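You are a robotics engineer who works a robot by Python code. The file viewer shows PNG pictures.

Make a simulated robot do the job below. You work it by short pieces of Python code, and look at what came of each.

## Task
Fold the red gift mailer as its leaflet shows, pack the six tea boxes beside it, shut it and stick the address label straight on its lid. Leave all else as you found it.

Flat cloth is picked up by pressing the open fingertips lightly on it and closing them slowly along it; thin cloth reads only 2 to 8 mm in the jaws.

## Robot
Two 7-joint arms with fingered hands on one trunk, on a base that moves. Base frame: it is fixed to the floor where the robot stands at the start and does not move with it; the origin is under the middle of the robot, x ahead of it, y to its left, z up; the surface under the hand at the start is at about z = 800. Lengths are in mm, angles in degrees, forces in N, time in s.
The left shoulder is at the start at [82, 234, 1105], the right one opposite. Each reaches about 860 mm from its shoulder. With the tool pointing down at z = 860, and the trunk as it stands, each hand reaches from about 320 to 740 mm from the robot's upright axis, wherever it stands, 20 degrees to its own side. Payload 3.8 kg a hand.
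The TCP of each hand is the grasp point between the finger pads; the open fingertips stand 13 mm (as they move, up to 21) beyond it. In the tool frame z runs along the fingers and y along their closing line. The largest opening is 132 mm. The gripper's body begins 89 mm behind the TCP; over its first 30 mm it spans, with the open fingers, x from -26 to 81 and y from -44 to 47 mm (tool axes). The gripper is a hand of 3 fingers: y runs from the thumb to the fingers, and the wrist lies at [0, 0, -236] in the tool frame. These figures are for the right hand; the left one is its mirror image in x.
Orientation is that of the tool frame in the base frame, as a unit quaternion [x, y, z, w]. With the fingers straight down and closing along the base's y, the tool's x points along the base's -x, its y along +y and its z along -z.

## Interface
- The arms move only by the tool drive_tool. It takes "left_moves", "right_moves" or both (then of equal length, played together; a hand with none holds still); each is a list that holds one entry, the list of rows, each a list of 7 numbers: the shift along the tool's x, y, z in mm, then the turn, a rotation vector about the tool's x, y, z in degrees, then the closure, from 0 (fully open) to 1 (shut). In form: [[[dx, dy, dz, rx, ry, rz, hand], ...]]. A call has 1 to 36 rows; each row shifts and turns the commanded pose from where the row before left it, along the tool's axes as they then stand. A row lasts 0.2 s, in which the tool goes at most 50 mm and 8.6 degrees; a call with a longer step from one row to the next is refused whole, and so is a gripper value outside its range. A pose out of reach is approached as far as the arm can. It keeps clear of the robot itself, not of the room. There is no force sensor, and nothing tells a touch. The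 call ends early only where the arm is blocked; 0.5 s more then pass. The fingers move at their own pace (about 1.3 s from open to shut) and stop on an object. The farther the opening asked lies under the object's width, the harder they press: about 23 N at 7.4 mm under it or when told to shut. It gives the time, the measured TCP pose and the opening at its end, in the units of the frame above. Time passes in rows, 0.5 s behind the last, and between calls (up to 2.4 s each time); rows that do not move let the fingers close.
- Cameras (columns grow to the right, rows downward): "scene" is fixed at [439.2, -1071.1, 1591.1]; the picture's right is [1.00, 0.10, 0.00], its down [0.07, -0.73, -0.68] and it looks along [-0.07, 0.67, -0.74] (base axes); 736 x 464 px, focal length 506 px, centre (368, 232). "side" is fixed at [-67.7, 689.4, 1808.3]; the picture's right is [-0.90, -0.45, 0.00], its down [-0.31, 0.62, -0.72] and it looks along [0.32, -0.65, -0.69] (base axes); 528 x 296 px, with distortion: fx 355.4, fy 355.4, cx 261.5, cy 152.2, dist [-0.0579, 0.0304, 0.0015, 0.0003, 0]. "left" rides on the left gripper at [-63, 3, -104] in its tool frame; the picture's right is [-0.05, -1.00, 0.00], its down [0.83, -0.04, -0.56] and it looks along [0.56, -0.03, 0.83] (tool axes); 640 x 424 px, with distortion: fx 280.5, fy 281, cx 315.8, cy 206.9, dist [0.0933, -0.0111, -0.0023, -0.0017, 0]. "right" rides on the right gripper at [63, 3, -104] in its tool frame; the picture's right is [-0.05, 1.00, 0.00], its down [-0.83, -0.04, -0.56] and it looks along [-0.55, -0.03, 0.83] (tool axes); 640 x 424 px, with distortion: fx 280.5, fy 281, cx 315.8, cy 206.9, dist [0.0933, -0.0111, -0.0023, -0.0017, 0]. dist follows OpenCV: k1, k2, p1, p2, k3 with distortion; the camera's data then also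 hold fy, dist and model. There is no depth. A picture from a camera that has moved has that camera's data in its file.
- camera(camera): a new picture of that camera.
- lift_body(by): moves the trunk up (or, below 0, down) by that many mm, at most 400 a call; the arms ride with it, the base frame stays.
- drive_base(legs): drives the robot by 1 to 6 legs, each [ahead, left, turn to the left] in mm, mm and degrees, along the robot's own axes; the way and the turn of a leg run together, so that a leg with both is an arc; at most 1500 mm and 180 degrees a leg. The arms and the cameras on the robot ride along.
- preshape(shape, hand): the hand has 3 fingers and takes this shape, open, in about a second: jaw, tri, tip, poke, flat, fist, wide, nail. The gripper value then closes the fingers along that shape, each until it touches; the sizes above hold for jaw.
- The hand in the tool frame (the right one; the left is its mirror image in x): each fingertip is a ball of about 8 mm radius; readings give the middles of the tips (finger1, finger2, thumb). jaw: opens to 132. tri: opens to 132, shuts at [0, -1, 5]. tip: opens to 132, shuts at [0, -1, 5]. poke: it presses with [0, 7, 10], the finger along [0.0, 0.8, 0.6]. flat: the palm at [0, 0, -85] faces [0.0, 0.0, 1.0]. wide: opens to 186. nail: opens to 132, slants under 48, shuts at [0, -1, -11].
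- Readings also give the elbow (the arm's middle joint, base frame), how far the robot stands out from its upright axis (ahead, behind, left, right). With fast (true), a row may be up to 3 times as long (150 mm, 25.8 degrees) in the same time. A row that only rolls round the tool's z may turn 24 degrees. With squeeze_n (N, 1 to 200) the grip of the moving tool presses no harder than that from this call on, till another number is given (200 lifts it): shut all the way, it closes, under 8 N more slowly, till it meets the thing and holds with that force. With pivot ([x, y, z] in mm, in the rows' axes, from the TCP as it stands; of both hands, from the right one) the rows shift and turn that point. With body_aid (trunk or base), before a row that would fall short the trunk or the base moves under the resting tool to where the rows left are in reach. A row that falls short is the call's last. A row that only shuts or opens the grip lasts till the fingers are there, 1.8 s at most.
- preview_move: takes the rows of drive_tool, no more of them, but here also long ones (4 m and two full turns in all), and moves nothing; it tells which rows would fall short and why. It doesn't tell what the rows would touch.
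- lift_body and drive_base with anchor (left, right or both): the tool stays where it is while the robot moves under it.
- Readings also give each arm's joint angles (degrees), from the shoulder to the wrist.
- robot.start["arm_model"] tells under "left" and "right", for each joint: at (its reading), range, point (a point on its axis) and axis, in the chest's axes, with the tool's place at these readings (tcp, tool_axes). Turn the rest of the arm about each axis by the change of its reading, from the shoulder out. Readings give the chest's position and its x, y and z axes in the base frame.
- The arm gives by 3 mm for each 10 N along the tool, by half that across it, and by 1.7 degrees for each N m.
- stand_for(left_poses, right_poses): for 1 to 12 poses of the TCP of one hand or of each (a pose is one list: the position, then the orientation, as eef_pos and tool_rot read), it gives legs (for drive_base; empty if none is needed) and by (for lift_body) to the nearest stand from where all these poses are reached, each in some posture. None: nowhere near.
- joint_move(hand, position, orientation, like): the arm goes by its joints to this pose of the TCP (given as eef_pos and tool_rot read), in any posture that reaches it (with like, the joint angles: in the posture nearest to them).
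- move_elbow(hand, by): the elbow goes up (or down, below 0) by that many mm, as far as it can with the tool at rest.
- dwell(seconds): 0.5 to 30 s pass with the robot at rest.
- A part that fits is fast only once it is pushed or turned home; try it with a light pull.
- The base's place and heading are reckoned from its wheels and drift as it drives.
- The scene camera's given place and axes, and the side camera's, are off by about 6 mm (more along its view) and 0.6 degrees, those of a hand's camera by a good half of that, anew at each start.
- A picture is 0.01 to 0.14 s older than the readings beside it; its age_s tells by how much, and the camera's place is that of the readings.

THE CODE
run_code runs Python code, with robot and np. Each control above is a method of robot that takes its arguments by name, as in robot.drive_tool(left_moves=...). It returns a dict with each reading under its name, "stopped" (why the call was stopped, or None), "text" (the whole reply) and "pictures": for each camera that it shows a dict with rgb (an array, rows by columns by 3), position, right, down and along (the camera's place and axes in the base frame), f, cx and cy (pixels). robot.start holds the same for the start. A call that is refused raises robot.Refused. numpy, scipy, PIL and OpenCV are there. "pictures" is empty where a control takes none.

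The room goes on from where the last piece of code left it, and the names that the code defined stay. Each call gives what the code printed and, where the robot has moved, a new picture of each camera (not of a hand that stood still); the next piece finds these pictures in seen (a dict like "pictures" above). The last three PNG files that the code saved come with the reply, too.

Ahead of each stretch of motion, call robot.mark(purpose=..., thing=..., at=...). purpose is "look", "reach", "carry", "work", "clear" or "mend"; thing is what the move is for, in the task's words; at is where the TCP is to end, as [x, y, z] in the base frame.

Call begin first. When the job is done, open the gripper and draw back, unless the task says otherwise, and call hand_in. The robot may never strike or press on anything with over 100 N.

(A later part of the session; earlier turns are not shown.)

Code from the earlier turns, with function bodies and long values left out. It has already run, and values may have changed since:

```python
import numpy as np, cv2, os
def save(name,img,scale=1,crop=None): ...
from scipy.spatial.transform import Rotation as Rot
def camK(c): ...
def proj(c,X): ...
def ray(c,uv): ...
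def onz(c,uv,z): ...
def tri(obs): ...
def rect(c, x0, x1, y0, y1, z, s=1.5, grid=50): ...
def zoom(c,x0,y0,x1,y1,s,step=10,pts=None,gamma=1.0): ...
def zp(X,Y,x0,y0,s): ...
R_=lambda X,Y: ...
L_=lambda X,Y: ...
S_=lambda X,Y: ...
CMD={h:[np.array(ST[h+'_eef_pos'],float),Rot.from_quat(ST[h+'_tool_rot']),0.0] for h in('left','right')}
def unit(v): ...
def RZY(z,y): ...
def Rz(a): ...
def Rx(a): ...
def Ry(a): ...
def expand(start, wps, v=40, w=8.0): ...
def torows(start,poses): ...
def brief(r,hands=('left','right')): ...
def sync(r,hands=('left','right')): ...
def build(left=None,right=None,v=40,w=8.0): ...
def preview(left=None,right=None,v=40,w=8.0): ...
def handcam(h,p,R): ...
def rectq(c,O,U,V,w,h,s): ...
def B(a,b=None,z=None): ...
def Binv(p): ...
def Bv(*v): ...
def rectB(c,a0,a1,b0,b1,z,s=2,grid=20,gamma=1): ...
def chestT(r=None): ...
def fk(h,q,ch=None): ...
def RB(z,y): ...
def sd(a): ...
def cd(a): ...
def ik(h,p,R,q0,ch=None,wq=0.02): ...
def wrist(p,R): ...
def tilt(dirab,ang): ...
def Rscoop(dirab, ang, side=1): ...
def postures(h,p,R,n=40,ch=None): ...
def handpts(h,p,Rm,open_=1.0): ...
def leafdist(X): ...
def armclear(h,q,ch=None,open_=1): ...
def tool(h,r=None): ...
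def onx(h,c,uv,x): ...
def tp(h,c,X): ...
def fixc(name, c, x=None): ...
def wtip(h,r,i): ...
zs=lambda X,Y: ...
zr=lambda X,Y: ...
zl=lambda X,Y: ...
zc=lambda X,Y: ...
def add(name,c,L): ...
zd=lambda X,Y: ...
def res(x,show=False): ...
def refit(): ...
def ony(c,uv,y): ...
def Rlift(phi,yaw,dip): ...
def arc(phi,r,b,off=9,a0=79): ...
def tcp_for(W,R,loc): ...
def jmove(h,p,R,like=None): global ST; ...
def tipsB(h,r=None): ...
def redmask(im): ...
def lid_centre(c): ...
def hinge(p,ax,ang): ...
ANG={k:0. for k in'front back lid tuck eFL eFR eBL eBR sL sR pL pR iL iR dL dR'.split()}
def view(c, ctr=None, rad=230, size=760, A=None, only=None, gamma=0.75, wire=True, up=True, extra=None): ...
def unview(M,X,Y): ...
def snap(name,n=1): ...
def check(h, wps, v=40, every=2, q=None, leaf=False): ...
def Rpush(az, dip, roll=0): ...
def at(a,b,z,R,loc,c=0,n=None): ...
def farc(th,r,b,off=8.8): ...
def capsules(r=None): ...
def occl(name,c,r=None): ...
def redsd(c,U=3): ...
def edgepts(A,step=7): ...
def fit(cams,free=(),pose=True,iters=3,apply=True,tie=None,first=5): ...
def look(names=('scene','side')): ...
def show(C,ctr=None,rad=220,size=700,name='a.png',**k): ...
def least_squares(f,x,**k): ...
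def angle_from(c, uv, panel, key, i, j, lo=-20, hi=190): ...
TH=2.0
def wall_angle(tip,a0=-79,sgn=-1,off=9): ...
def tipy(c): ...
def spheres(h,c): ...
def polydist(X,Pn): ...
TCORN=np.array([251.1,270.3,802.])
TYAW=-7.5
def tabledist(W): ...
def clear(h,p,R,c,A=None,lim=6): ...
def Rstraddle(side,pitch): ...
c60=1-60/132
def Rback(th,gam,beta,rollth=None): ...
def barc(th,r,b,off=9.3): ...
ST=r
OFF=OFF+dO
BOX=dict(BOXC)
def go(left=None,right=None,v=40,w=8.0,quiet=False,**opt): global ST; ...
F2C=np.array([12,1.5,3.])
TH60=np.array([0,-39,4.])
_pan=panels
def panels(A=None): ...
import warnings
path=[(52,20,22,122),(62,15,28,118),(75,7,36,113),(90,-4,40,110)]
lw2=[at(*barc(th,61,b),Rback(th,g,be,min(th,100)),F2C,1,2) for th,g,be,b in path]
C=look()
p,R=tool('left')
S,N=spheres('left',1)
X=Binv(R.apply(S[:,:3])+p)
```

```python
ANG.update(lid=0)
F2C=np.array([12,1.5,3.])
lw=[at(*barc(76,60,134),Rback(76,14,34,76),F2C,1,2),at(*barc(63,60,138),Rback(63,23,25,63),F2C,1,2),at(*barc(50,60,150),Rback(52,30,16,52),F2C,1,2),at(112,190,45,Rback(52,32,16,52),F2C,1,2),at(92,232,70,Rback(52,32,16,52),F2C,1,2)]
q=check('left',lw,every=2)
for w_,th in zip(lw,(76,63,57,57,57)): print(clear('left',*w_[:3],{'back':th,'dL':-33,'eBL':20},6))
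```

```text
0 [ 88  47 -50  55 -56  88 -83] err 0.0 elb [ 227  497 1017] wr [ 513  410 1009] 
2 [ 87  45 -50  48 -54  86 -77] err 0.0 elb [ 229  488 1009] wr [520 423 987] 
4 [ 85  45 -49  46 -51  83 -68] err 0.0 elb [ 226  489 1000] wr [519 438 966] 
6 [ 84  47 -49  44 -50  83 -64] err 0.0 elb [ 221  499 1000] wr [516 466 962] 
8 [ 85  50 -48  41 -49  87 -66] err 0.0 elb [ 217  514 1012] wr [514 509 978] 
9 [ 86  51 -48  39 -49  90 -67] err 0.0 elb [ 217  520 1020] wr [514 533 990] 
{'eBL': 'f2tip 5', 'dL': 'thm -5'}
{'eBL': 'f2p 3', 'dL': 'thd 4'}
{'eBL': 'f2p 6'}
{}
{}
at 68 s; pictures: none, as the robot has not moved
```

```python
robot.mark(purpose='mend',thing='red gift mailer (free the thumb from the lid wing)',at=lw[-1][0].tolist())
r=go(left=lw)
ANG.update(back=56,dL=-30,eBL=15,lid=0); C=look()
for i in range(2): fit(C,['back','lid','dL','eBL','front'])
print('corner',Binv(TCORN+OFF).round(1),tipsB('right'),tipsB('left'))
show(C,[70,20,80],240,700)
```

```text
left pos [493.  329.4 871.3] err [-0.1 -1.1  1.5] rot err [0.  0.2 0.4] w 0.1 J [85.7, 51.3, -47.4, 39.0, -49.1, 90.3, -66.0] elb [220.7, 520.2, 1020.9]
t 70.6 stopped None
pose [298.9 155.2 -24.4] shift [-2.9  1.6  0. ] {'back': (np.float64(49.6), np.float64(0.6)), 'lid': (np.float64(-1.7), np.float64(0.9)), 'dL': (np.float64(-37.8), np.float64(0.7)), 'eBL': (np.float64(5.1), np.float64(1.3)), 'front': (np.float64(82.3), np.float64(0.7))} n {'scene': 262, 'side': 188} med 1.46
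pose [298.7 154.9 -24.3] shift [-0.2 -0.3  0. ] {'back': (np.float64(50.5), np.float64(0.7)), 'lid': (np.float64(-3.9), np.float64(0.9)), 'dL': (np.float64(-37.2), np.float64(0.7)), 'eBL': (np.float64(3.6), np.float64(1.0)), 'front': (np.float64(82.4), np.float64(0.7))} n {'scene': 260, 'side': 186} med 1.56
corner [-86.3  83.9   0. ] [[-101.6   31.8  -21.1]
 [-109.2   53.9  -14.4]
 [ -35.1   56.9    8.8]] [[115.2 242.3  62.8]
 [ 96.8 230.7  73.3]
 [106.7 238.   70.9]]
at 71 s; pictures: scene, left, side, a.png
```

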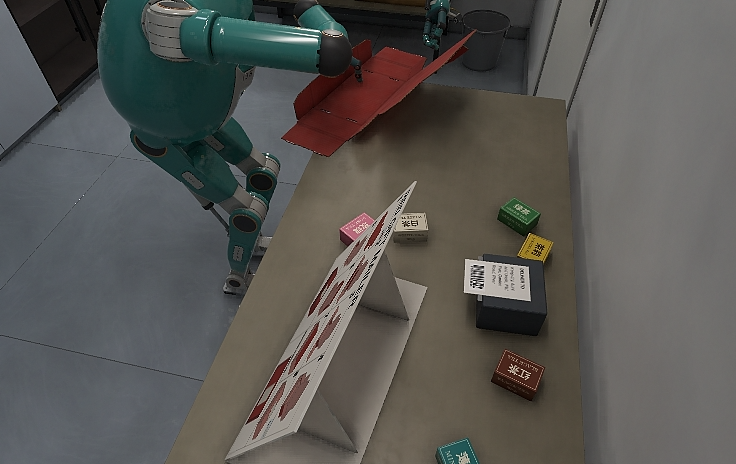

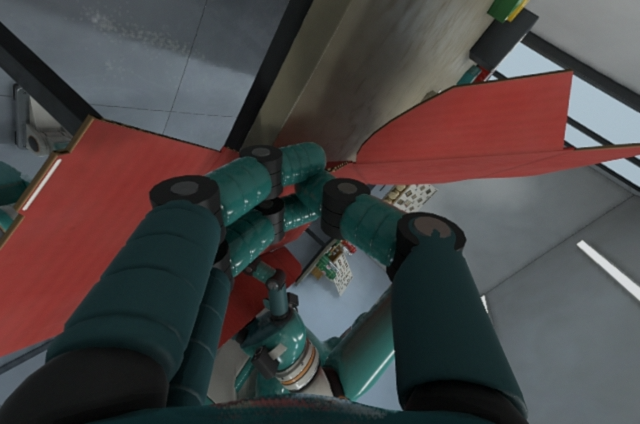

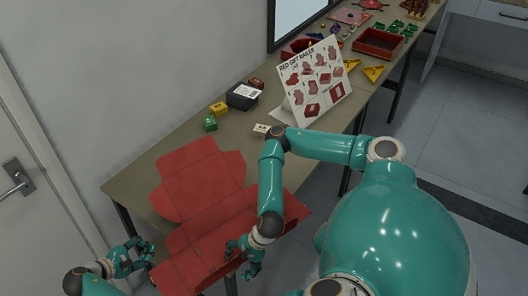

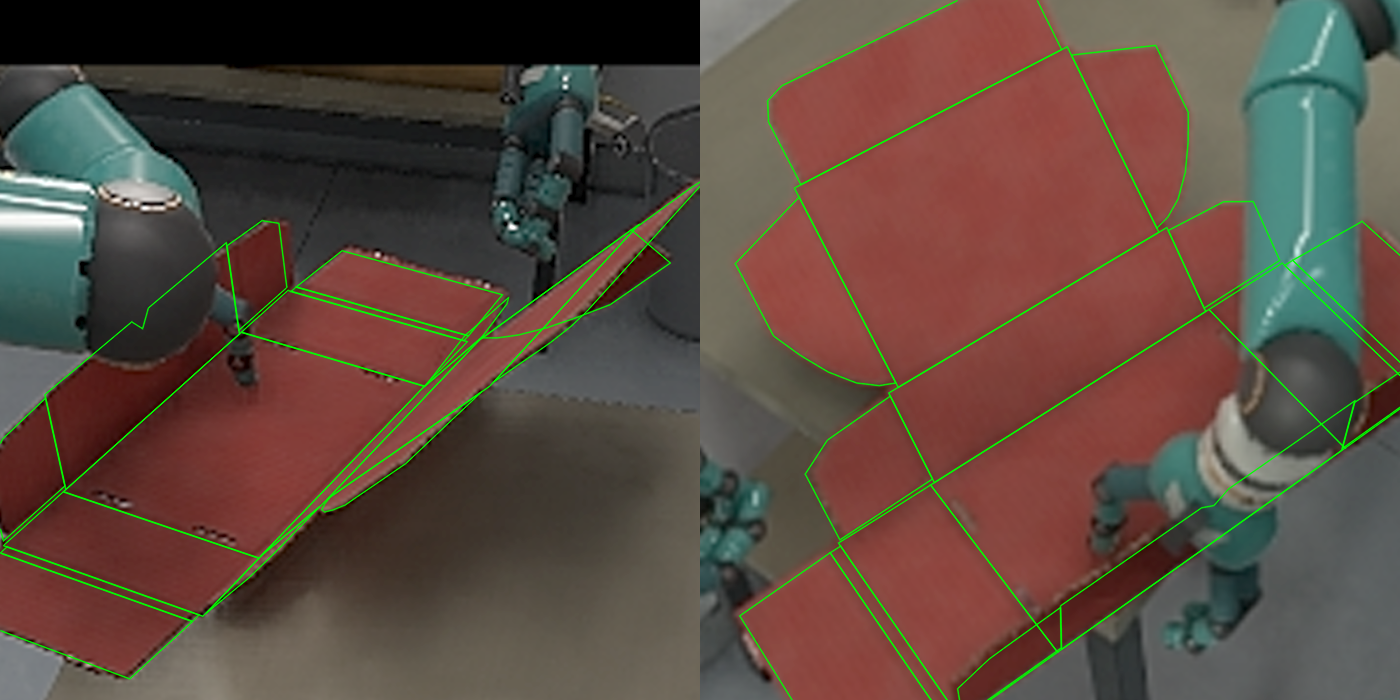

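```python
ANG.update(front=87,lid=-2)
BOXE=dict(BOX); BOXD={'o':TCORN+OFF-Rz(-10.5).apply([-78,128,0]),'yaw':-10.5}
def Rside(yaw,slope,s=1,roll=0):
    # hand from the left (s=1) or right (s=-1), yawed forward, fingers toward me
    return RB([sd(yaw)*cd(slope),-s*cd(yaw)*cd(slope),-sd(slope)],[-1,0,0])*Rz(roll)
F2=np.array([11.8,73.6,5.2])
BOX=dict(BOXD)
lwait=at(125,238,55,Rside(30,18),F2,0,10)
lin=[at(132,195,38,Rside(23,16),F2,0,2),at(131,140,36,Rside(14,14),F2,0,2),at(128,98,37,Rside(10,14),F2,0,2)]
bp=[(56,10,15),(68,10,18),(80,8,20),(92,6,22),(104,4,24),(115,2,26),(125,0,28),(134,0,30)]
lpush=[at(*barc(th,61,96,10),Rside(y_,s_),F2,0,2) for th,y_,s_ in bp]
q=check('left',[lwait]+lin+lpush,every=4)
for w_,th in zip([lwait]+lin+lpush,[50]*4+[b[0] for b in bp]): print(th,clear('left',*w_[:3],{'back':th},6))
BOX=dict(BOXE)
Rp=Rstraddle(15,0)
rw=[(CMD['right'][0]+[0,0,22],None,c60,1),(B(-78,62,32),Rstraddle(15,8),c60,2),(B(-80,70,42),Rp,0.78,2),(None,None,1,2),(None,None,1,1)]
for i,(p,R,c) in enumerate(expand(CMD['right'],rw)): print(i,clear('right',p,R,c,lim=3))
for i,(p,R,c) in enumerate(expand(CMD['left'],[lwait])): 
    x=clear('left',p,R,c,lim=15)
    if x: print('L',i,x)
```

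```text
0 [ 85  51 -47  37 -47  90 -62] err 0.0 elb [ 216  518 1017] wr [512 541 982] 
4 [ 81  52 -45  36 -40  84 -42] err 0.0 elb [ 204  529 1001] wr [497 567 952] 
8 [ 75  56 -44  45 -34  71 -19] err 0.0 elb [181 556 990] wr [474 579 935] 
12 [ 82  41 -47  26 -34  80 -17] err 0.0 elb [223 476 979] wr [509 510 897] 
16 [ 86  34 -50  24 -36  82 -15] err 0.0 elb [237 433 980] wr [524 435 896] 
20 [ 82  44 -51  46 -38  73  -6] err 0.0 elb [220 487 983] wr [509 431 930] 
24 [ 83  47 -53  54 -40  73  -2] err 0.0 elb [215 506 993] wr [500 424 950] 
28 [ 83  50 -55  60 -42  73   1] err 0.0 elb [ 212  516 1001] wr [491 416 960] 
31 [ 83  52 -57  65 -44  71   3] err 0.0 elb [ 207  527 1005] wr [480 411 964] 
50 {}
50 {}
50 {'eBL': 'f2m 5'}
50 {'back': 'f2m 0', 'lid': 'f2d 5', 'eBL': 'f2m 0', 'dL': 'f2m 2', 'table': 'f1tip 6'}
56 {'back': 'f2m -4', 'lid': 'f2d -0', 'eBL': 'f2m -4', 'dL': 'f2m -2'}
68 {'back': 'f2m -3', 'lid': 'f2d -0', 'eBL': 'f2m -3', 'dL': 'f2m -3'}
80 {'back': 'f2m -0', 'lid': 'f2d 1', 'eBL': 'f2m -0', 'dL': 'f2m -3'}
92 {'back': 'f1tip -0', 'lid': 'f2d 3', 'eBL': 'f1d 1', 'dL': 'f2m -2'}
104 {'back': 'f1tip -5', 'lid': 'f2d 4', 'eBL': 'f1d -2', 'dL': 'f2m 2'}
115 {'back': 'f1tip -9', 'lid': 'f2d 5', 'eBL': 'f1d -5', 'dL': 'f2m 5'}
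125 {'back': 'f1d -9', 'lid': 'f2tip 5', 'eBL': 'f1d -7'}
134 {'back': 'f1d -9', 'lid': 'f2tip 6', 'eBL': 'f1d -8'}
0 {'front': 'cam 0'}
1 {}
2 {}
3 {}
4 {}
5 {}
6 {'front': 'f2tip -6'}
7 {'front': 'f2tip -6'}
at 71 s; pictures: none, as the robot has not moved
```

```python
BOX=dict(BOXE)
robot.mark(purpose='mend',thing='red gift mailer (square it at the table corner)',at=(BOXD['o']+Rz(BOXD['yaw']).apply([-80,70,42])).tolist())
r=go(left=[lwait[:3]+(8,)],right=rw,squeeze_n=18)
r=go(right=[(None,None,1,1)],quiet=True); print(r['right_fingertips'],r['right_width'],tipsB('right'))
if r['right_width']<4:
    BOX=dict(BOXD); BOX['yaw']+=1.5; Rp=Rstraddle(15,0); BOX=dict(BOXD); pD=B(-80,70,43)
    r=go(right=[(pD,Rp,1,6)])
    C=look()
    for i in range(2): fit(C,['back','front'])
    print('corner',Binv(TCORN+OFF).round(1),tipsB('right'),tipsB('left'))
```

```text
left pos [543.9 366.2 860.2] err [ 0.9 -1.   0.3] rot err [0.1 0.2 0.2] w 106.6 J [72.9, 56.8, -43.2, 48.0, -34.1, 66.2, -11.8] elb [173.2, 560.7, 988.0]
right pos [254.8 251.9 845.6] err [0.1 0.2 1.6] rot err [0.1 0.1 0.1] w 2.8 J [105.2, 25.8, -71.9, 106.9, -106.0, 81.1, 127.7] elb [266.6, -101.0, 1061.3]
t 72.7 stopped None
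[[11.7, 8.0, 5.0], [-11.8, 7.3, 5.4], [-0.1, -6.8, 4.0]] 0.1 [[-87.7  60.4  35.6]
 [-87.   83.2  41.3]
 [-72.9  71.5  39.7]]
right pos [241.7 209.7 844.6] err [-0.4 -0.5 -0.4] rot err [ 0.4 -0.2  0.1] w 0.1 J [103.5, 34.0, -71.8, 114.4, -101.9, 78.2, 111.6] elb [270.1, -146.6, 1061.5]
t 75.1 stopped None
pose [306.4 125.8 -11.8] shift [-1.5 -1.  -1.3] {'back': (np.float64(46.6), np.float64(0.1)), 'front': (np.float64(83.8), np.float64(0.6))} n {'scene': 243, 'side': 243} med 1.39
pose [306.4 125.8 -11.8] shift [ 0. -0. -0.] {'back': (np.float64(46.6), np.float64(0.1)), 'front': (np.float64(83.8), np.float64(0.6))} n {'scene': 243, 'side': 243} med 1.39
corner [-79.6 127.5   0. ] [[-88.   58.6  34.6]
 [-88.4  81.3  40.5]
 [-73.8  70.4  38.8]] [[121.4 249.6  33.1]
 [122.  241.3  55.1]
 [251.6 316.6  70.2]]
at 75 s; pictures: scene, right, left, side
```

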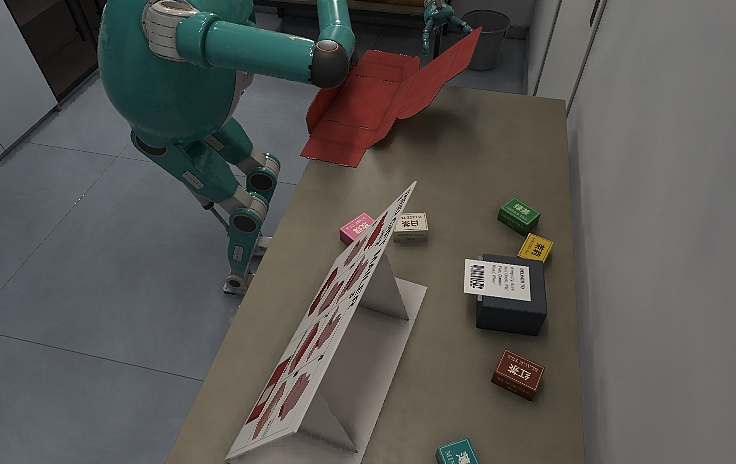

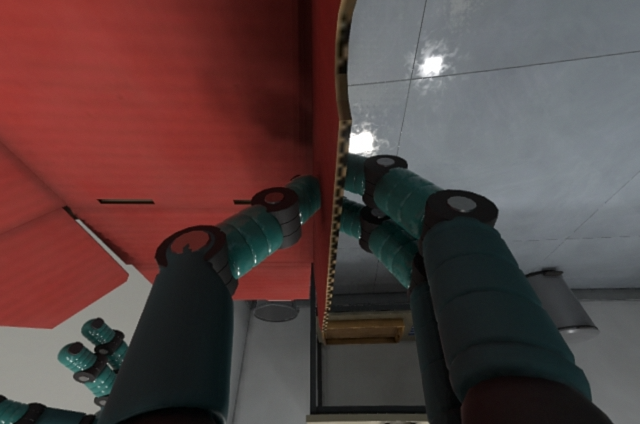

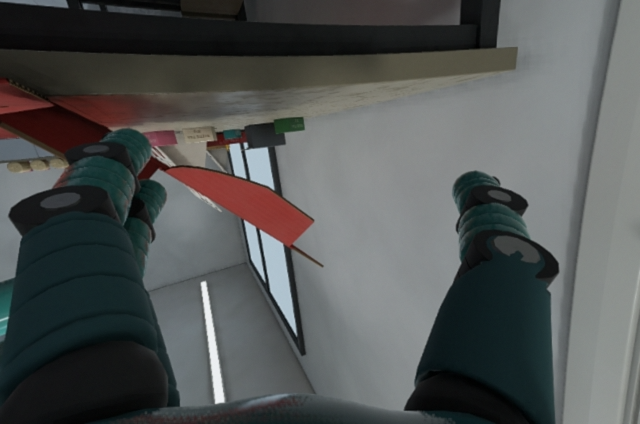

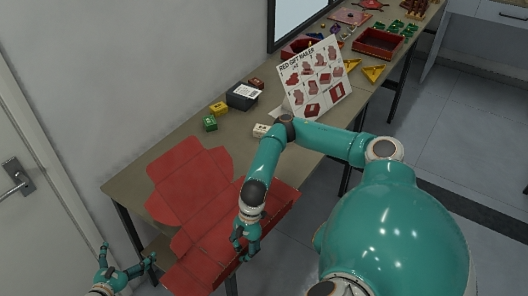

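```python
Rcl=Rstraddle(15,18)
rw=[(B(-79.5,70,43),Rstraddle(15,2),c60,2),(B(-79,70,28),Rstraddle(15,10),c60,2),at(-39,68,14,Rcl,TH60,c60,2),at(-39,68,-0.5,Rcl,TH60,c60,2)]
def Rwall(th,y_,s_): return Rot.from_rotvec(Bv(0,-1,0)*np.radians(max(0,th-80)))*Rside(y_,s_)
lin=[at(134,195,35,Rside(23,15),F2,0,2),at(134,140,33,Rside(14,12),F2,0,3),at(133,96,33,Rside(10,11),F2,0,3)]
bp=[(56,10,13),(68,10,17),(80,8,20),(92,8,20),(105,8,20),(116,7,20),(126,6,20),(135,5,20)]
lpush=[at(*barc(th,62,94,10),Rwall(th,y_,s_),F2,0,2) for th,y_,s_ in bp]
q=check('left',lin+lpush,every=4)
for w_,th in zip(lin+lpush,[47]*3+[b[0] for b in bp]): print(th,clear('left',*w_[:3],{'back':th},4))
robot.mark(purpose='work',thing='red gift mailer (over-bend the back wall)',at=lpush[-1][0].tolist())
r=go(left=lin+lpush[:5],right=rw)
ANG.update(back=105,lid=0); C=look()
for i in range(2): fit(C,['back','front','dL'])
print('corner',Binv(TCORN+OFF).round(1),tipsB('right'),tipsB('left'))
show(C,[30,20,110],240,600)
```

```text
0 [ 77  50 -44  38 -34  73 -15] err 0.0 elb [196 528 981] wr [486 557 915] 
4 [ 88  32 -56  11 -26  87 -22] err 9.6 elb [241 420 985] wr [517 474 883] 
8 [ 90  29 -61  11 -23  87 -21] err 4.5 elb [246 396 987] wr [526 428 886] 
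12 [ 87  44 -64  43 -26  73 -11] err 0.0 elb [ 229  479 1001] wr [514 424 929] 
16 [ 80  55 -57  67 -28  59 -22] err 0.0 elb [ 194  542 1000] wr [467 431 949] 
20 [ 68  60 -46  83 -30  50 -41] err 0.0 elb [153 580 981] wr [416 441 948] 
23 [ 61  61 -40  90 -30  48 -53] err 0.0 elb [128 594 963] wr [386 446 940] 
47 {}
47 {'table': 'f1tip 2'}
47 {'dL': 'f2m 3', 'table': 'f1tip 1'}
56 {'back': 'f2m -3', 'lid': 'f2m -1', 'eBL': 'f2m -3', 'dL': 'f2m -3'}
68 {'back': 'f2m -3', 'lid': 'f2m -1', 'eBL': 'f2m -2', 'dL': 'f2m -5'}
80 {'back': 'f2m -0', 'lid': 'f2d 0', 'eBL': 'f2m 0', 'dL': 'f2m -5'}
92 {'back': 'f2m -0', 'lid': 'f2d 0', 'eBL': 'f2m 0', 'dL': 'f2m -5'}
105 {'back': 'f2m -0', 'lid': 'f2d 0', 'eBL': 'f2m 0', 'dL': 'f2m -5'}
116 {'back': 'f2m -0', 'lid': 'f2d 1', 'eBL': 'f2m 0', 'dL': 'f2m -5'}
126 {'back': 'f2tip 0', 'lid': 'f2d 1', 'eBL': 'f2m 1', 'dL': 'f2m -5'}
135 {'back': 'f2tip 0', 'lid': 'f2d 1', 'eBL': 'f2m 1', 'dL': 'f2m -4'}
STOPPED ['left hand out of reach, approached as far as the arm can: row 4 (row 4: the arm is stretched; short by 21.0 mm and 3.0 degrees)']
left pos [546.2 285.5 832.4] err [ 79.2  78.9 -58.2] rot err [-3.1 22.2 10.4] w 130.2 J [86.1, 37.1, -52.7, 13.8, -29.0, 84.8, -21.9] elb [237.6, 447.6, 987.8]
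right pos [243.2 210.2 829.9] err [-1.3  3.1 36.8] rot err [1.7 7.9 0.2] w 58.9 J [104.8, 31.2, -76.8, 118.7, -113.8, 81.4, 121.7] elb [267.2, -131.2, 1065.1]
t 76.5 stopped None
pose [308.5 123.6 -12.9] shift [ 2.1 -2.2 -1.1] {'back': (np.float64(109.3), np.float64(0.3)), 'front': (np.float64(84.7), np.float64(0.6)), 'dL': (np.float64(-33.2), np.float64(1.7))} n {'scene': 183, 'side': 131} med 10.46
pose [308.6 123.4 -12.9] shift [ 0.1 -0.2  0. ] {'back': (np.float64(109.3), np.float64(0.3)), 'front': (np.float64(84.6), np.float64(0.7)), 'dL': (np.float64(-33.1), np.float64(2.0))} n {'scene': 185, 'side': 131} med 10.54
corner [-84.7 127.8   0. ] [[-117.2   59.    13.1]
 [-120.3   83.3   18. ]
 [ -44.3   71.8   30.6]] [[127.9 184.2  11.5]
 [128.4 178.   34.1]
 [268.4 233.7  37.1]]
at 77 s; pictures: scene, right, left, side, a.png
```

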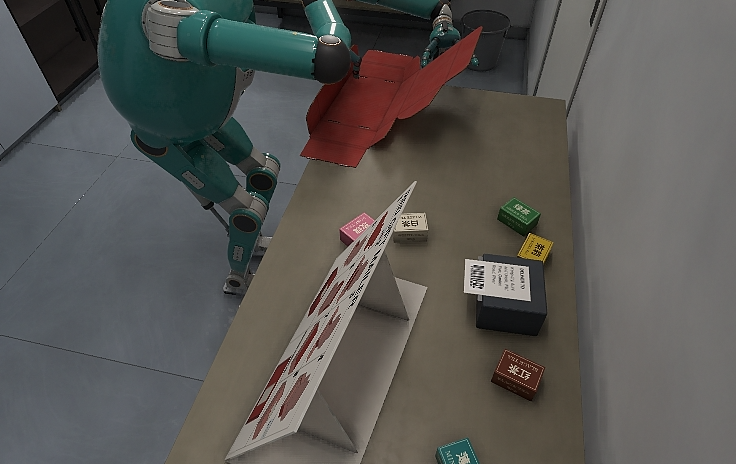

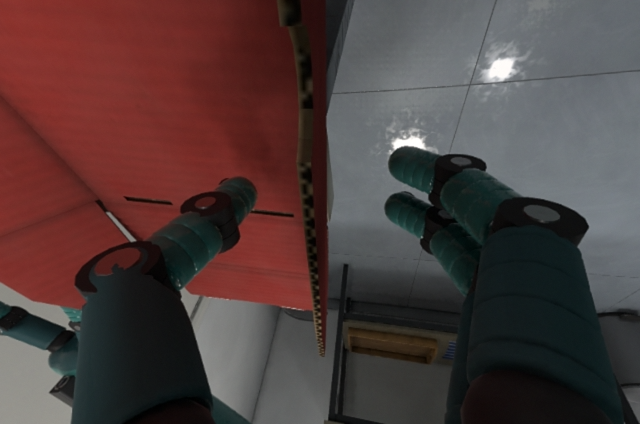

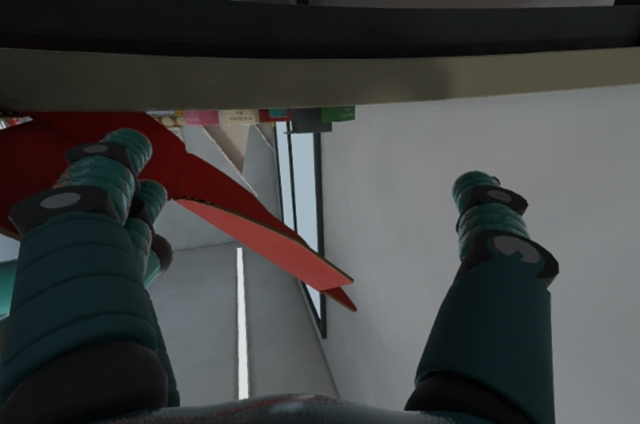

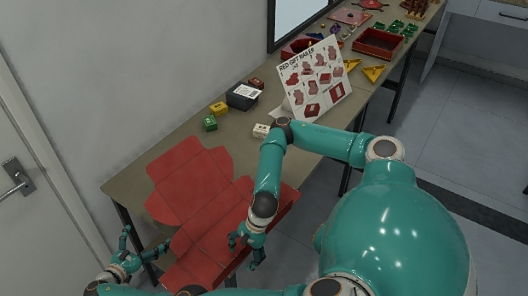

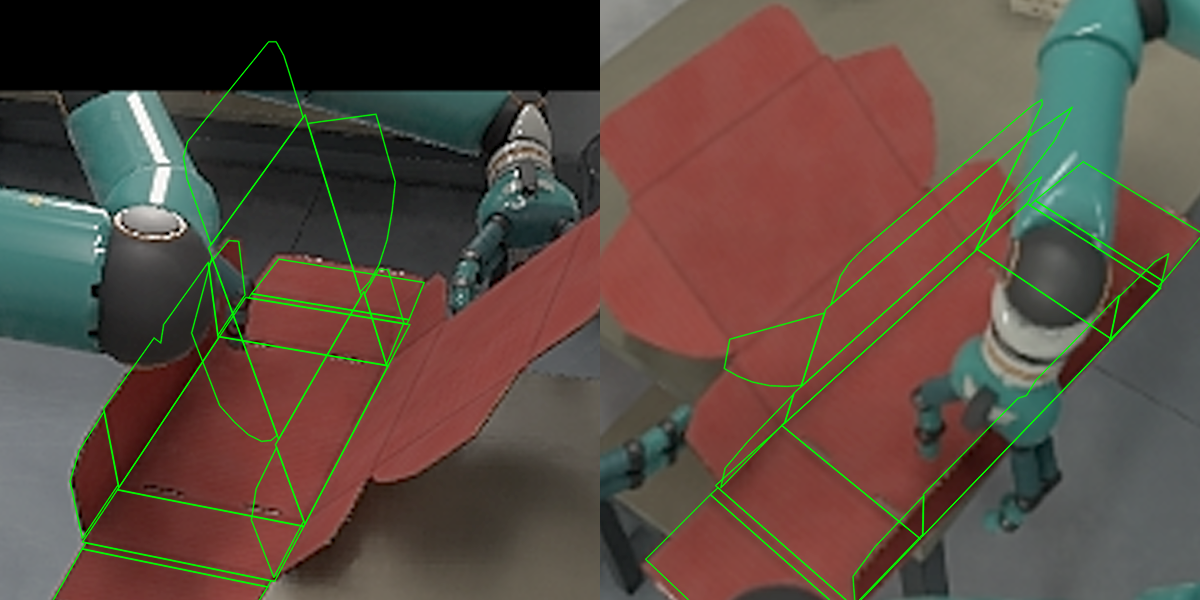

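```python
ANG.update(back=47,lid=-2,dL=-35,front=85)
for i in range(2): fit(C,['back','front','dL'])
CA=snap('right',2)
robot.mark(purpose='mend',thing='red gift mailer (stand nearer for the back wall)',at=ST['left_eef_pos'])
r=robot.drive_base(legs=[[15,0,-12]],anchor='both'); ST=r; print(r['robot x, y, heading'],r['chest position'],r['stopped']); brief(r); sync(r)
CB=snap('right',2)
save('a.png',np.hstack([rectB(CA,-90,150,20,200,TH,3,gamma=0.6),rectB(CB,-90,150,20,200,TH,3,gamma=0.6)]))
```

```text
pose [308.8 124.4 -12.3] shift [0.2 1.  0.6] {'back': (np.float64(47.0), np.float64(0.1)), 'front': (np.float64(83.1), np.float64(0.6)), 'dL': (np.float64(-14.6), np.float64(10.5))} n {'scene': 197, 'side': 169} med 1.09
pose [308.8 124.4 -12.3] shift [ 0.  0. -0.] {'back': (np.float64(47.0), np.float64(0.1)), 'front': (np.float64(83.1), np.float64(0.6)), 'dL': (np.float64(-14.2), np.float64(10.7))} n {'scene': 196, 'side': 169} med 1.08
[-121.4, 124.0, -11.7] [-86.6, 116.1, 1094.4] None
left pos [543.6 291.6 832.1] err [-2.6  6.1 -0.3] rot err [ 0.3 -0.1  0.3] w 130.2 J [60.1, 65.7, -42.5, 57.0, -21.3, 66.2, -16.9] elb [224.6, 547.8, 981.6]
right pos [242.  213.  831.1] err [-1.2  2.8  1.2] rot err [ 0.  -0.3  0.2] w 58.6 J [108.5, 18.6, -77.6, 111.0, -112.8, 79.8, 115.4] elb [234.2, -136.1, 1063.2]
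t 79.0 stopped None
at 79 s; pictures: scene, left, side, a.png
```

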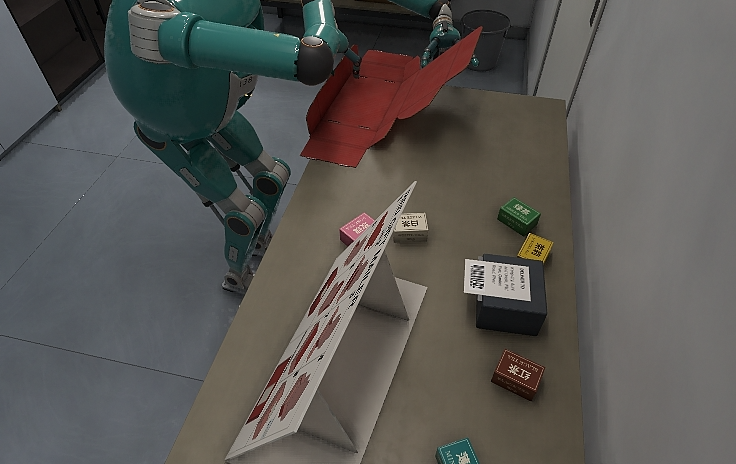

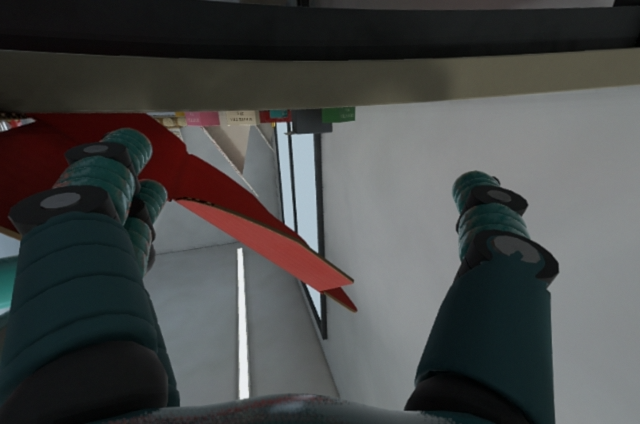

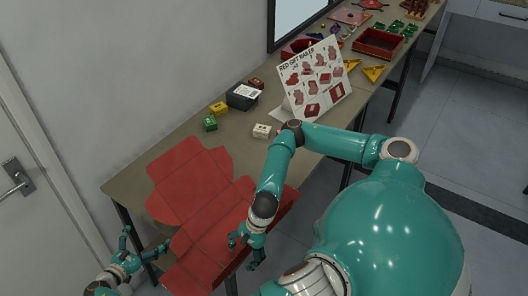

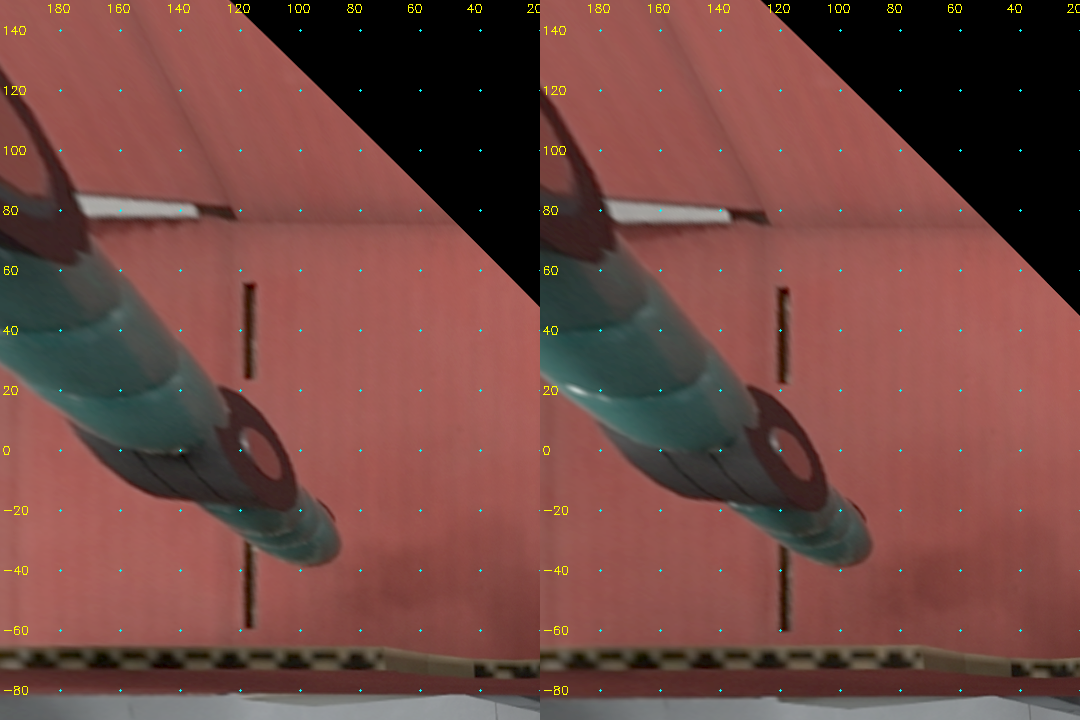

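```python
PSI=0.4; P0=np.array([330.,200,0]); dO=np.array([-1.2,3.0,0]); OFF=OFF+dO
def w2r(p): return Rz(PSI).apply(np.array(p,float)-P0)+P0+OFF
def snap(name,n=1):
    cs=[robot.camera(camera=name)['pictures'][name] for i in range(n)]
    c=fixc(name,cs[-1]); c['rgb']=np.mean([x['rgb'] for x in cs],0).astype(np.uint8)
    if name in('scene','side'):
        c['position']=w2r(c['position'])
        for k in('right','down','along'): c[k]=Rz(PSI).apply(c[k])
    return c
def tabledist(W):
    q=Rz(-TYAW-PSI).apply(W-w2r(TCORN)); d=np.stack([-q[:,0],q[:,1],q[:,2]],1)
    return np.where((d<0).all(1),d.max(1),np.linalg.norm(np.maximum(d,0),axis=1))
BOX={'o':BOX['o']+dO+Bv(-1.2,0.5,0),'yaw':BOX['yaw']+0.4}; ANG['dL']=-35
_go=go
def reach_ok(h,wps,v=40,w=8.0):
    q=np.array(ST[h+'_joint angles'],float); ps=expand(CMD[h],wps,v,w); ok=True; lo=200;hi=0
    for i,(p,R,c) in enumerate(ps):
        q,e=ik(h,p,R,q); lo=min(lo,q[3]); hi=max(hi,q[3])
        if e>0.8 or q[3]<24 or q[3]>141: ok=False; print('REACH',h,'row',i,q.round(),round(e,1))
    return ok
def go(left=None,right=None,v=40,w=8.0,force=False,**k):
    if not force:
        ok=[reach_ok(h,wp,v,w) for h,wp in(('left',left),('right',right)) if wp]
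        if not all(ok): raise RuntimeError('not moved: out of reach')
    return _go(left,right,v,w,**k)
Rcl=Rstraddle(15,18)
rw=[at(-39,68,14,Rcl,TH60,c60,2),at(-39,68,-0.5,Rcl,TH60,c60,2)]
lin=[at(134,140,34,Rside(12,12),F2,0,2),at(134,96,34,Rside(6,11),F2,0,3)]
bp=[(56,5,12),(68,4,15),(80,3,17),(92,3,17),(105,3,17),(116,3,17),(126,3,17),(135,3,17)]
lpush=[at(*barc(th,62,94,10),Rwall(th,y_,s_),F2,0,2) for th,y_,s_ in bp]
for w_,th in zip(lin+lpush,[47]*2+[b[0] for b in bp]): print(th,clear('left',*w_[:3],{'back':th},3))
robot.mark(purpose='work',thing='red gift mailer (over-bend the back wall)',at=lpush[-1][0].tolist())
r=go(left=lin+lpush[:5],right=rw)
if not r['bad']:
    ANG.update(back=105,lid=0); C=look()
    for i in range(2): fit(C,['back','front'])
    print('corner',Binv(w2r(TCORN)).round(1),tipsB('right'),tipsB('left'))
    show(C,[30,20,110],240,600)
```

```text
47 {'table': 'f1tip 2'}
47 {'dL': 'f2m 1', 'table': 'f1tip 2'}
56 {'back': 'f2m -1', 'lid': 'f2m 1', 'eBL': 'f2m -1', 'dL': 'f2m -3'}
68 {'back': 'f2m -0', 'lid': 'f2d 1', 'eBL': 'f2m 0', 'dL': 'f2m -3'}
80 {'back': 'f2tip 0', 'lid': 'f2d 2', 'eBL': 'f2m 2', 'dL': 'f2m -2'}
92 {'back': 'f2tip 0', 'lid': 'f2d 2', 'eBL': 'f2m 2', 'dL': 'f2m -2'}
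105 {'back': 'f2tip 0', 'lid': 'f2d 2', 'eBL': 'f2m 2', 'dL': 'f2m -2'}
116 {'back': 'f2tip 0', 'lid': 'f2d 2', 'eBL': 'f2m 2', 'dL': 'f2m -2'}
126 {'back': 'f2tip 0', 'lid': 'f2d 2', 'eBL': 'f2m 2', 'dL': 'f2m -2'}
135 {'back': 'f2tip 0', 'lid': 'f2d 2', 'eBL': 'f2m 2', 'dL': 'f2m -2'}
left pos [468.3 201.7 890.5] err [ 0.3 -0.7  1.9] rot err [-0.  -0.5  0.1] w 132.2 J [57.5, 69.5, -37.6, 82.5, -28.0, 58.0, -27.1] elb [215.8, 567.3, 995.8]
right pos [244.6 209.4 803. ] err [-0.2 -0.2  9.9] rot err [-0.1 -1.9 -0.3] w 59.3 J [107.5, 15.8, -84.3, 114.0, -126.5, 82.3, 122.8] elb [234.8, -122.5, 1052.3]
t 82.4 stopped None
pose [308.7 128.9 -12. ] shift [ 2.2  0.8 -0.1] {'back': (np.float64(106.7), np.float64(0.1)), 'front': (np.float64(82.8), np.float64(0.5))} n {'scene': 182, 'side': 164} med 0.79
pose [308.7 128.9 -12. ] shift [-0. -0.  0.] {'back': (np.float64(106.7), np.float64(0.1)), 'front': (np.float64(82.9), np.float64(0.5))} n {'scene': 181, 'side': 165} med 0.78
corner [-83.8 125.7   0. ] [[-110.8   55.4  -19.6]
 [-114.    79.8  -15.1]
 [ -41.7   66.1   10.4]] [[ 80.3  99.6  44.5]
 [ 71.   92.5  64.9]
 [209.2 103.8 121.6]]
at 82 s; pictures: scene, right, left, side, a.png
```

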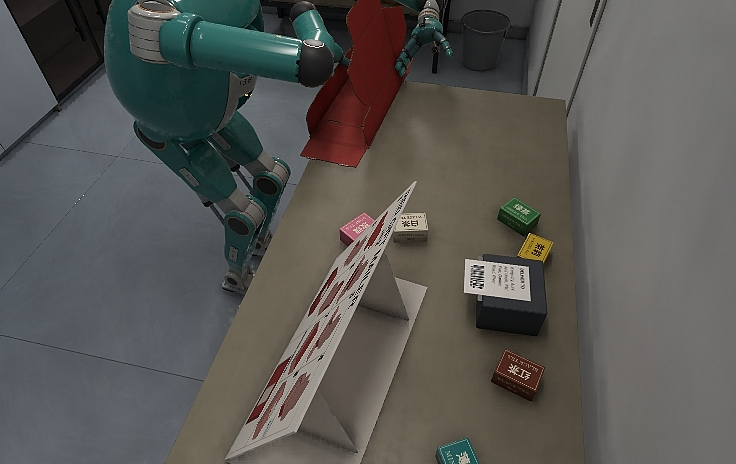

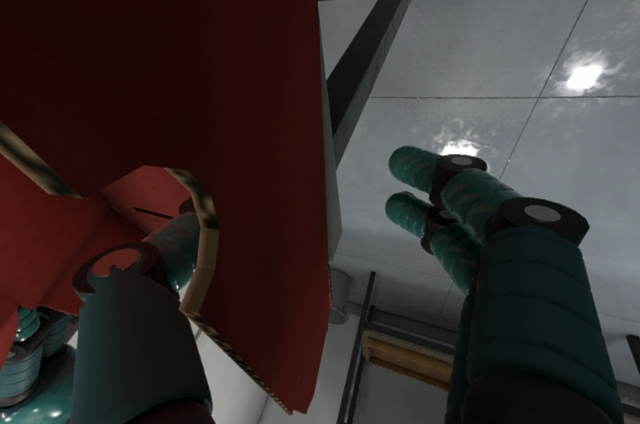

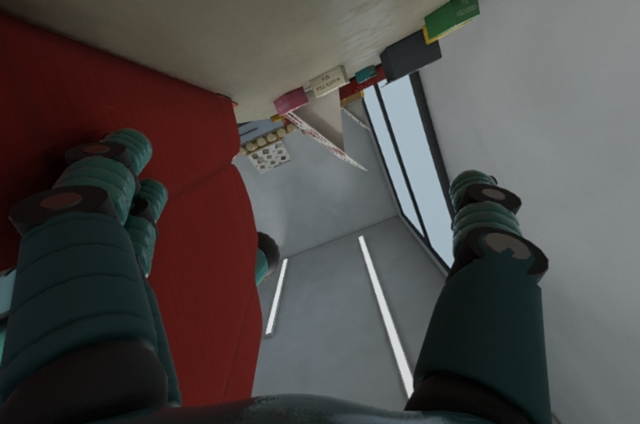

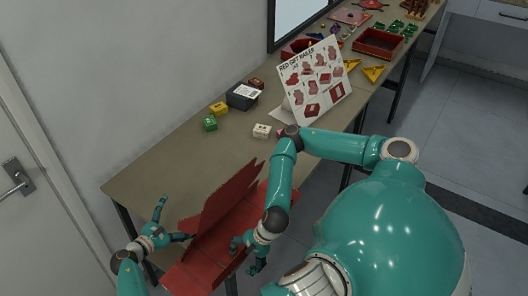

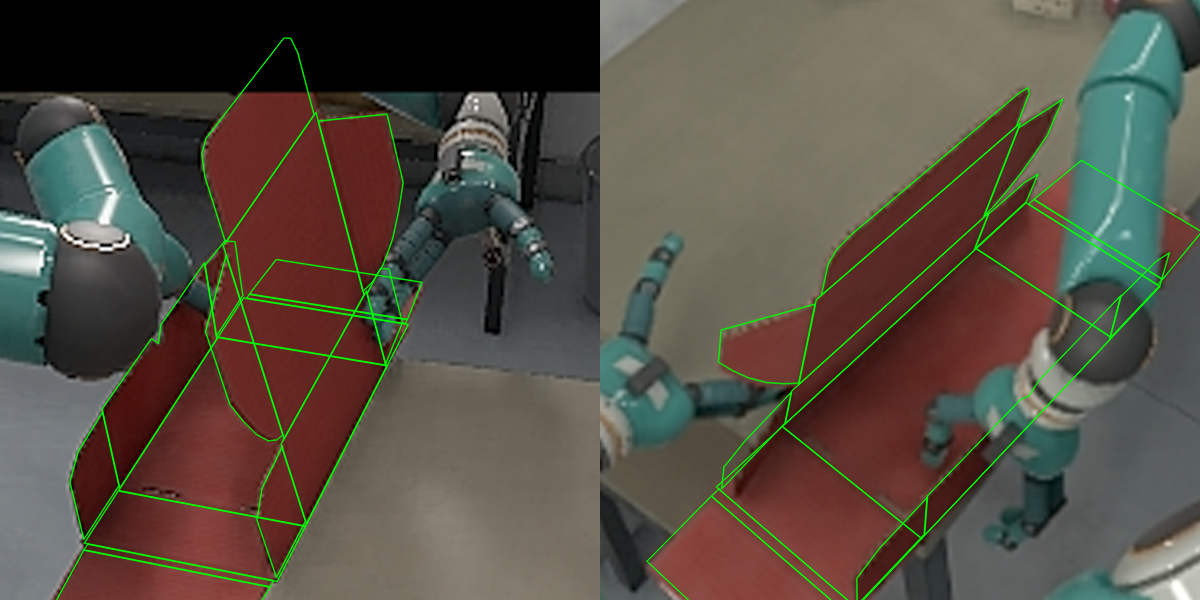

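```python
bp=[(116,3,17),(125,3,17),(132,3,17),(139,3,17)]
lpush=[at(*barc(th,61,88,10),Rwall(th,y_,s_),F2,0,2) for th,y_,s_ in bp]
r=go(left=lpush)
ANG.update(back=136,lid=-25); C=look()
for i in range(2): fit(C,['back','lid'])
print('corner',Binv(w2r(TCORN)).round(1),tipsB('right'),tipsB('left'),wall_angle(tipsB('left')[1],79,1,10))
show(C,[10,20,110],240,600)
```

```text
left pos [416.1 208.9 911.5] err [ 3.7 -0.1  2.6] rot err [ 0.2 -1.3 -0.2] w 132.1 J [36.8, 70.6, -19.4, 100.0, -26.5, 47.9, -61.0] elb [151.5, 607.2, 968.3]
t 84.5 stopped None
pose [308.3 126.4 -12. ] shift [-0.4 -2.6  0. ] {'back': (np.float64(129.1), np.float64(1.6)), 'lid': (np.float64(-15.3), np.float64(2.2))} n {'scene': 179, 'side': 104} med 0.75
pose [308.3 126.4 -12. ] shift [-0. -0.  0.] {'back': (np.float64(129.1), np.float64(1.6)), 'lid': (np.float64(-15.3), np.float64(2.2))} n {'scene': 179, 'side': 104} med 0.75
corner [-84.  128.3   0. ] [[-111.    58.2  -19.9]
 [-114.2   82.5  -15.4]
 [ -41.9   68.9   10.1]] [[ 63.3  99.1  38.8]
 [ 46.2  90.8  52.4]
 [125.8 101.1 174.9]] 131.98269800249605
at 84 s; pictures: scene, left, side, a.png
```

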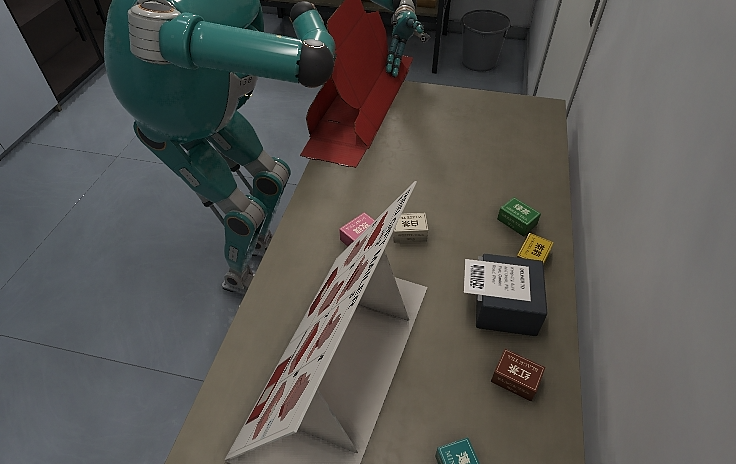

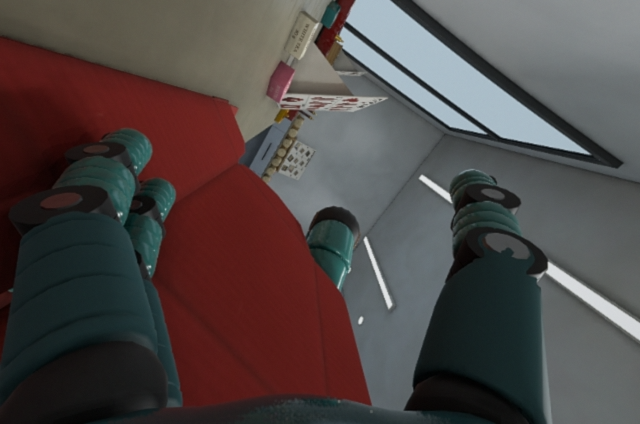

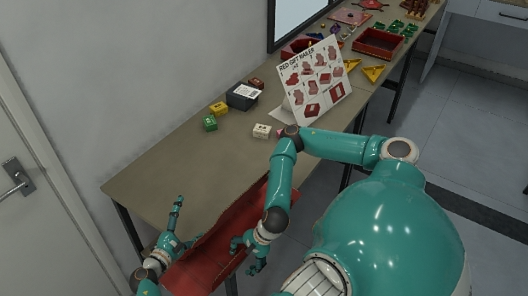

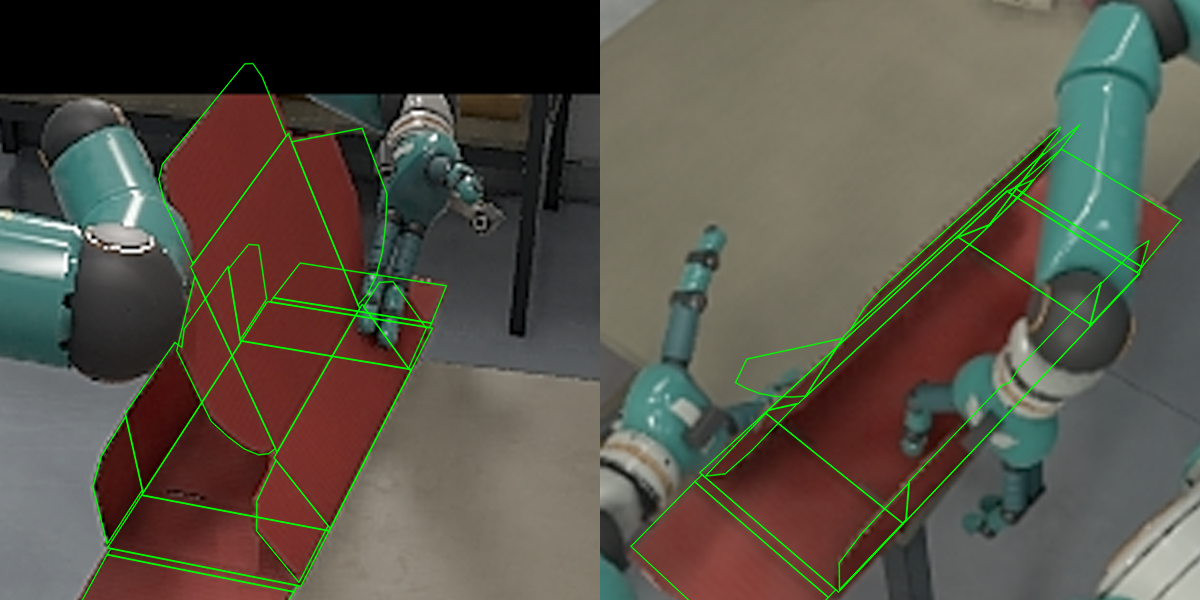

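```python
r=go(left=[at(*barc(149,60,88,10),Rwall(146,3,17),F2,0,3)])
ANG.update(back=139,lid=-27,dL=-5); C=look(); fit(C,['back','lid']); print(wall_angle(tipsB('left')[1],79,1,10))
robot.mark(purpose='clear',thing='red gift mailer (back wall)',at=at(*barc(66,58,110,10),Rwall(66,3,15),F2)[0].tolist())
r=go(left=[at(*barc(th,60,b,10),Rwall(th,3,16),F2,0,2) for th,b in((132,90),(115,92),(98,94),(80,98),(64,110))])
ANG.update(back=85,lid=-15); C=look()
for i in range(2): fit(C,['back','lid','dL','eBL','front'])
show(C,[50,20,110],240,600)
```

```text
left pos [402.3 210.8 912.8] err [4.2 1.4 6.9] rot err [ 0.3 -1.1 -0.2] w 131.4 J [32.3, 68.8, -15.4, 102.6, -27.2, 47.2, -67.9] elb [135.3, 608.7, 954.3]
t 85.6 stopped None
pose [308.3 126.6 -12. ] shift [-0.1  0.2  0.1] {'back': (np.float64(132.5), np.float64(1.1)), 'lid': (np.float64(-19.8), np.float64(1.5))} n {'scene': 175, 'side': 100} med 0.67
138.68331456867534
left pos [517.2 207.2 843.7] err [0.2 0.3 0. ] rot err [ 0.3 -0.1  0.2] w 132.2 J [72.7, 56.9, -49.5, 49.9, -28.5, 78.6, -11.4] elb [270.8, 489.2, 981.7]
t 89.1 stopped None
pose [309.  127.  -12.2] shift [ 0.7  0.4 -0.2] {'back': (np.float64(96.7), np.float64(0.9)), 'lid': (np.float64(-26.5), np.float64(1.3)), 'dL': (np.float64(5.9), np.float64(1.5)), 'eBL': (np.float64(-0.4), np.float64(1.0)), 'front': (np.float64(83.3), np.float64(0.6))} n {'scene': 266, 'side': 146} med 1.39
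pose [309.  127.2 -12.2] shift [ 0.   0.2 -0. ] {'back': (np.float64(94.9), np.float64(0.9)), 'lid': (np.float64(-22.0), np.float64(1.5)), 'dL': (np.float64(12.3), np.float64(3.9)), 'eBL': (np.float64(0.5), np.float64(1.0)), 'front': (np.float64(83.3), np.float64(0.6))} n {'scene': 259, 'side': 143} med 1.33
at 89 s; pictures: scene, left, side, a.png
```

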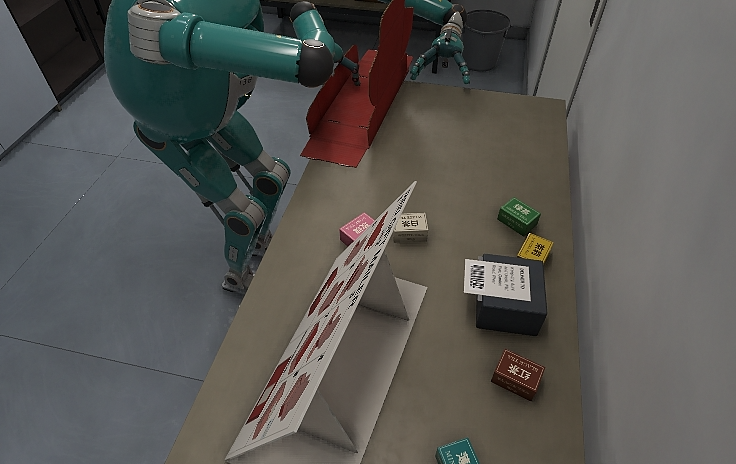

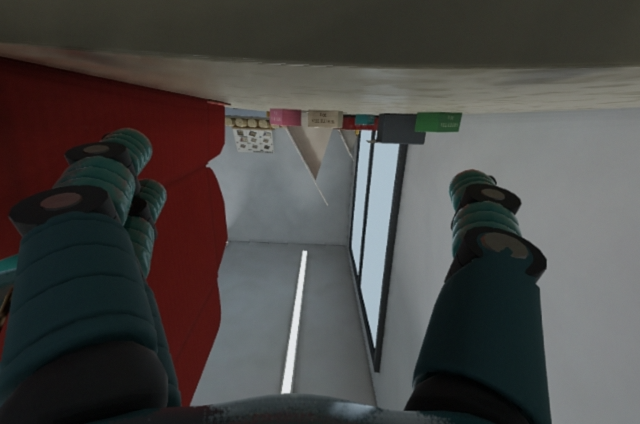

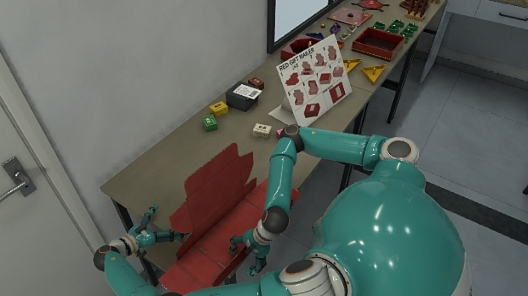

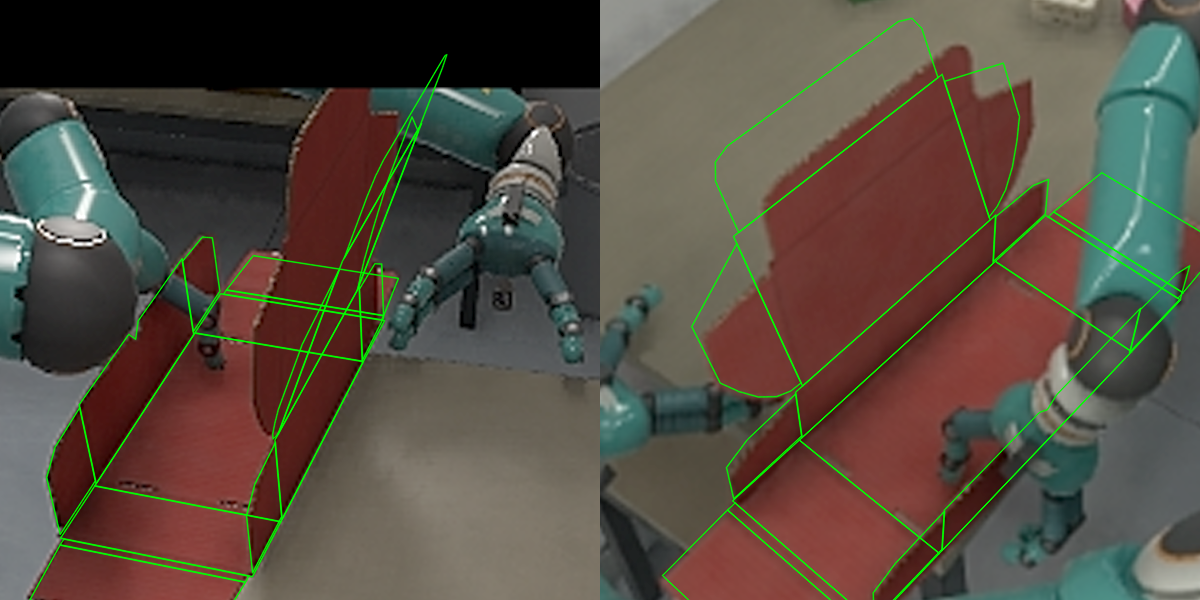

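```python
ANG.update(back=93,lid=-2,dL=-10,eBL=2,tuck=0)
for i in range(2): fit(C,['back','lid','dL','front'])
show(C,[50,20,110],240,600)
```

```text
pose [309.2 129.2 -12.1] shift [0.2 2.  0.1] {'back': (np.float64(95.8), np.float64(0.7)), 'lid': (np.float64(-7.3), np.float64(0.9)), 'dL': (np.float64(-10.9), np.float64(1.5)), 'front': (np.float64(82.9), np.float64(0.5))} n {'scene': 231, 'side': 141} med 0.61
pose [309.2 129.2 -12.1] shift [ 0. -0. -0.] {'back': (np.float64(95.7), np.float64(0.7)), 'lid': (np.float64(-7.3), np.float64(0.9)), 'dL': (np.float64(-10.9), np.float64(1.4)), 'front': (np.float64(82.9), np.float64(0.5))} n {'scene': 233, 'side': 140} med 0.61
at 89 s; pictures: a.png
```

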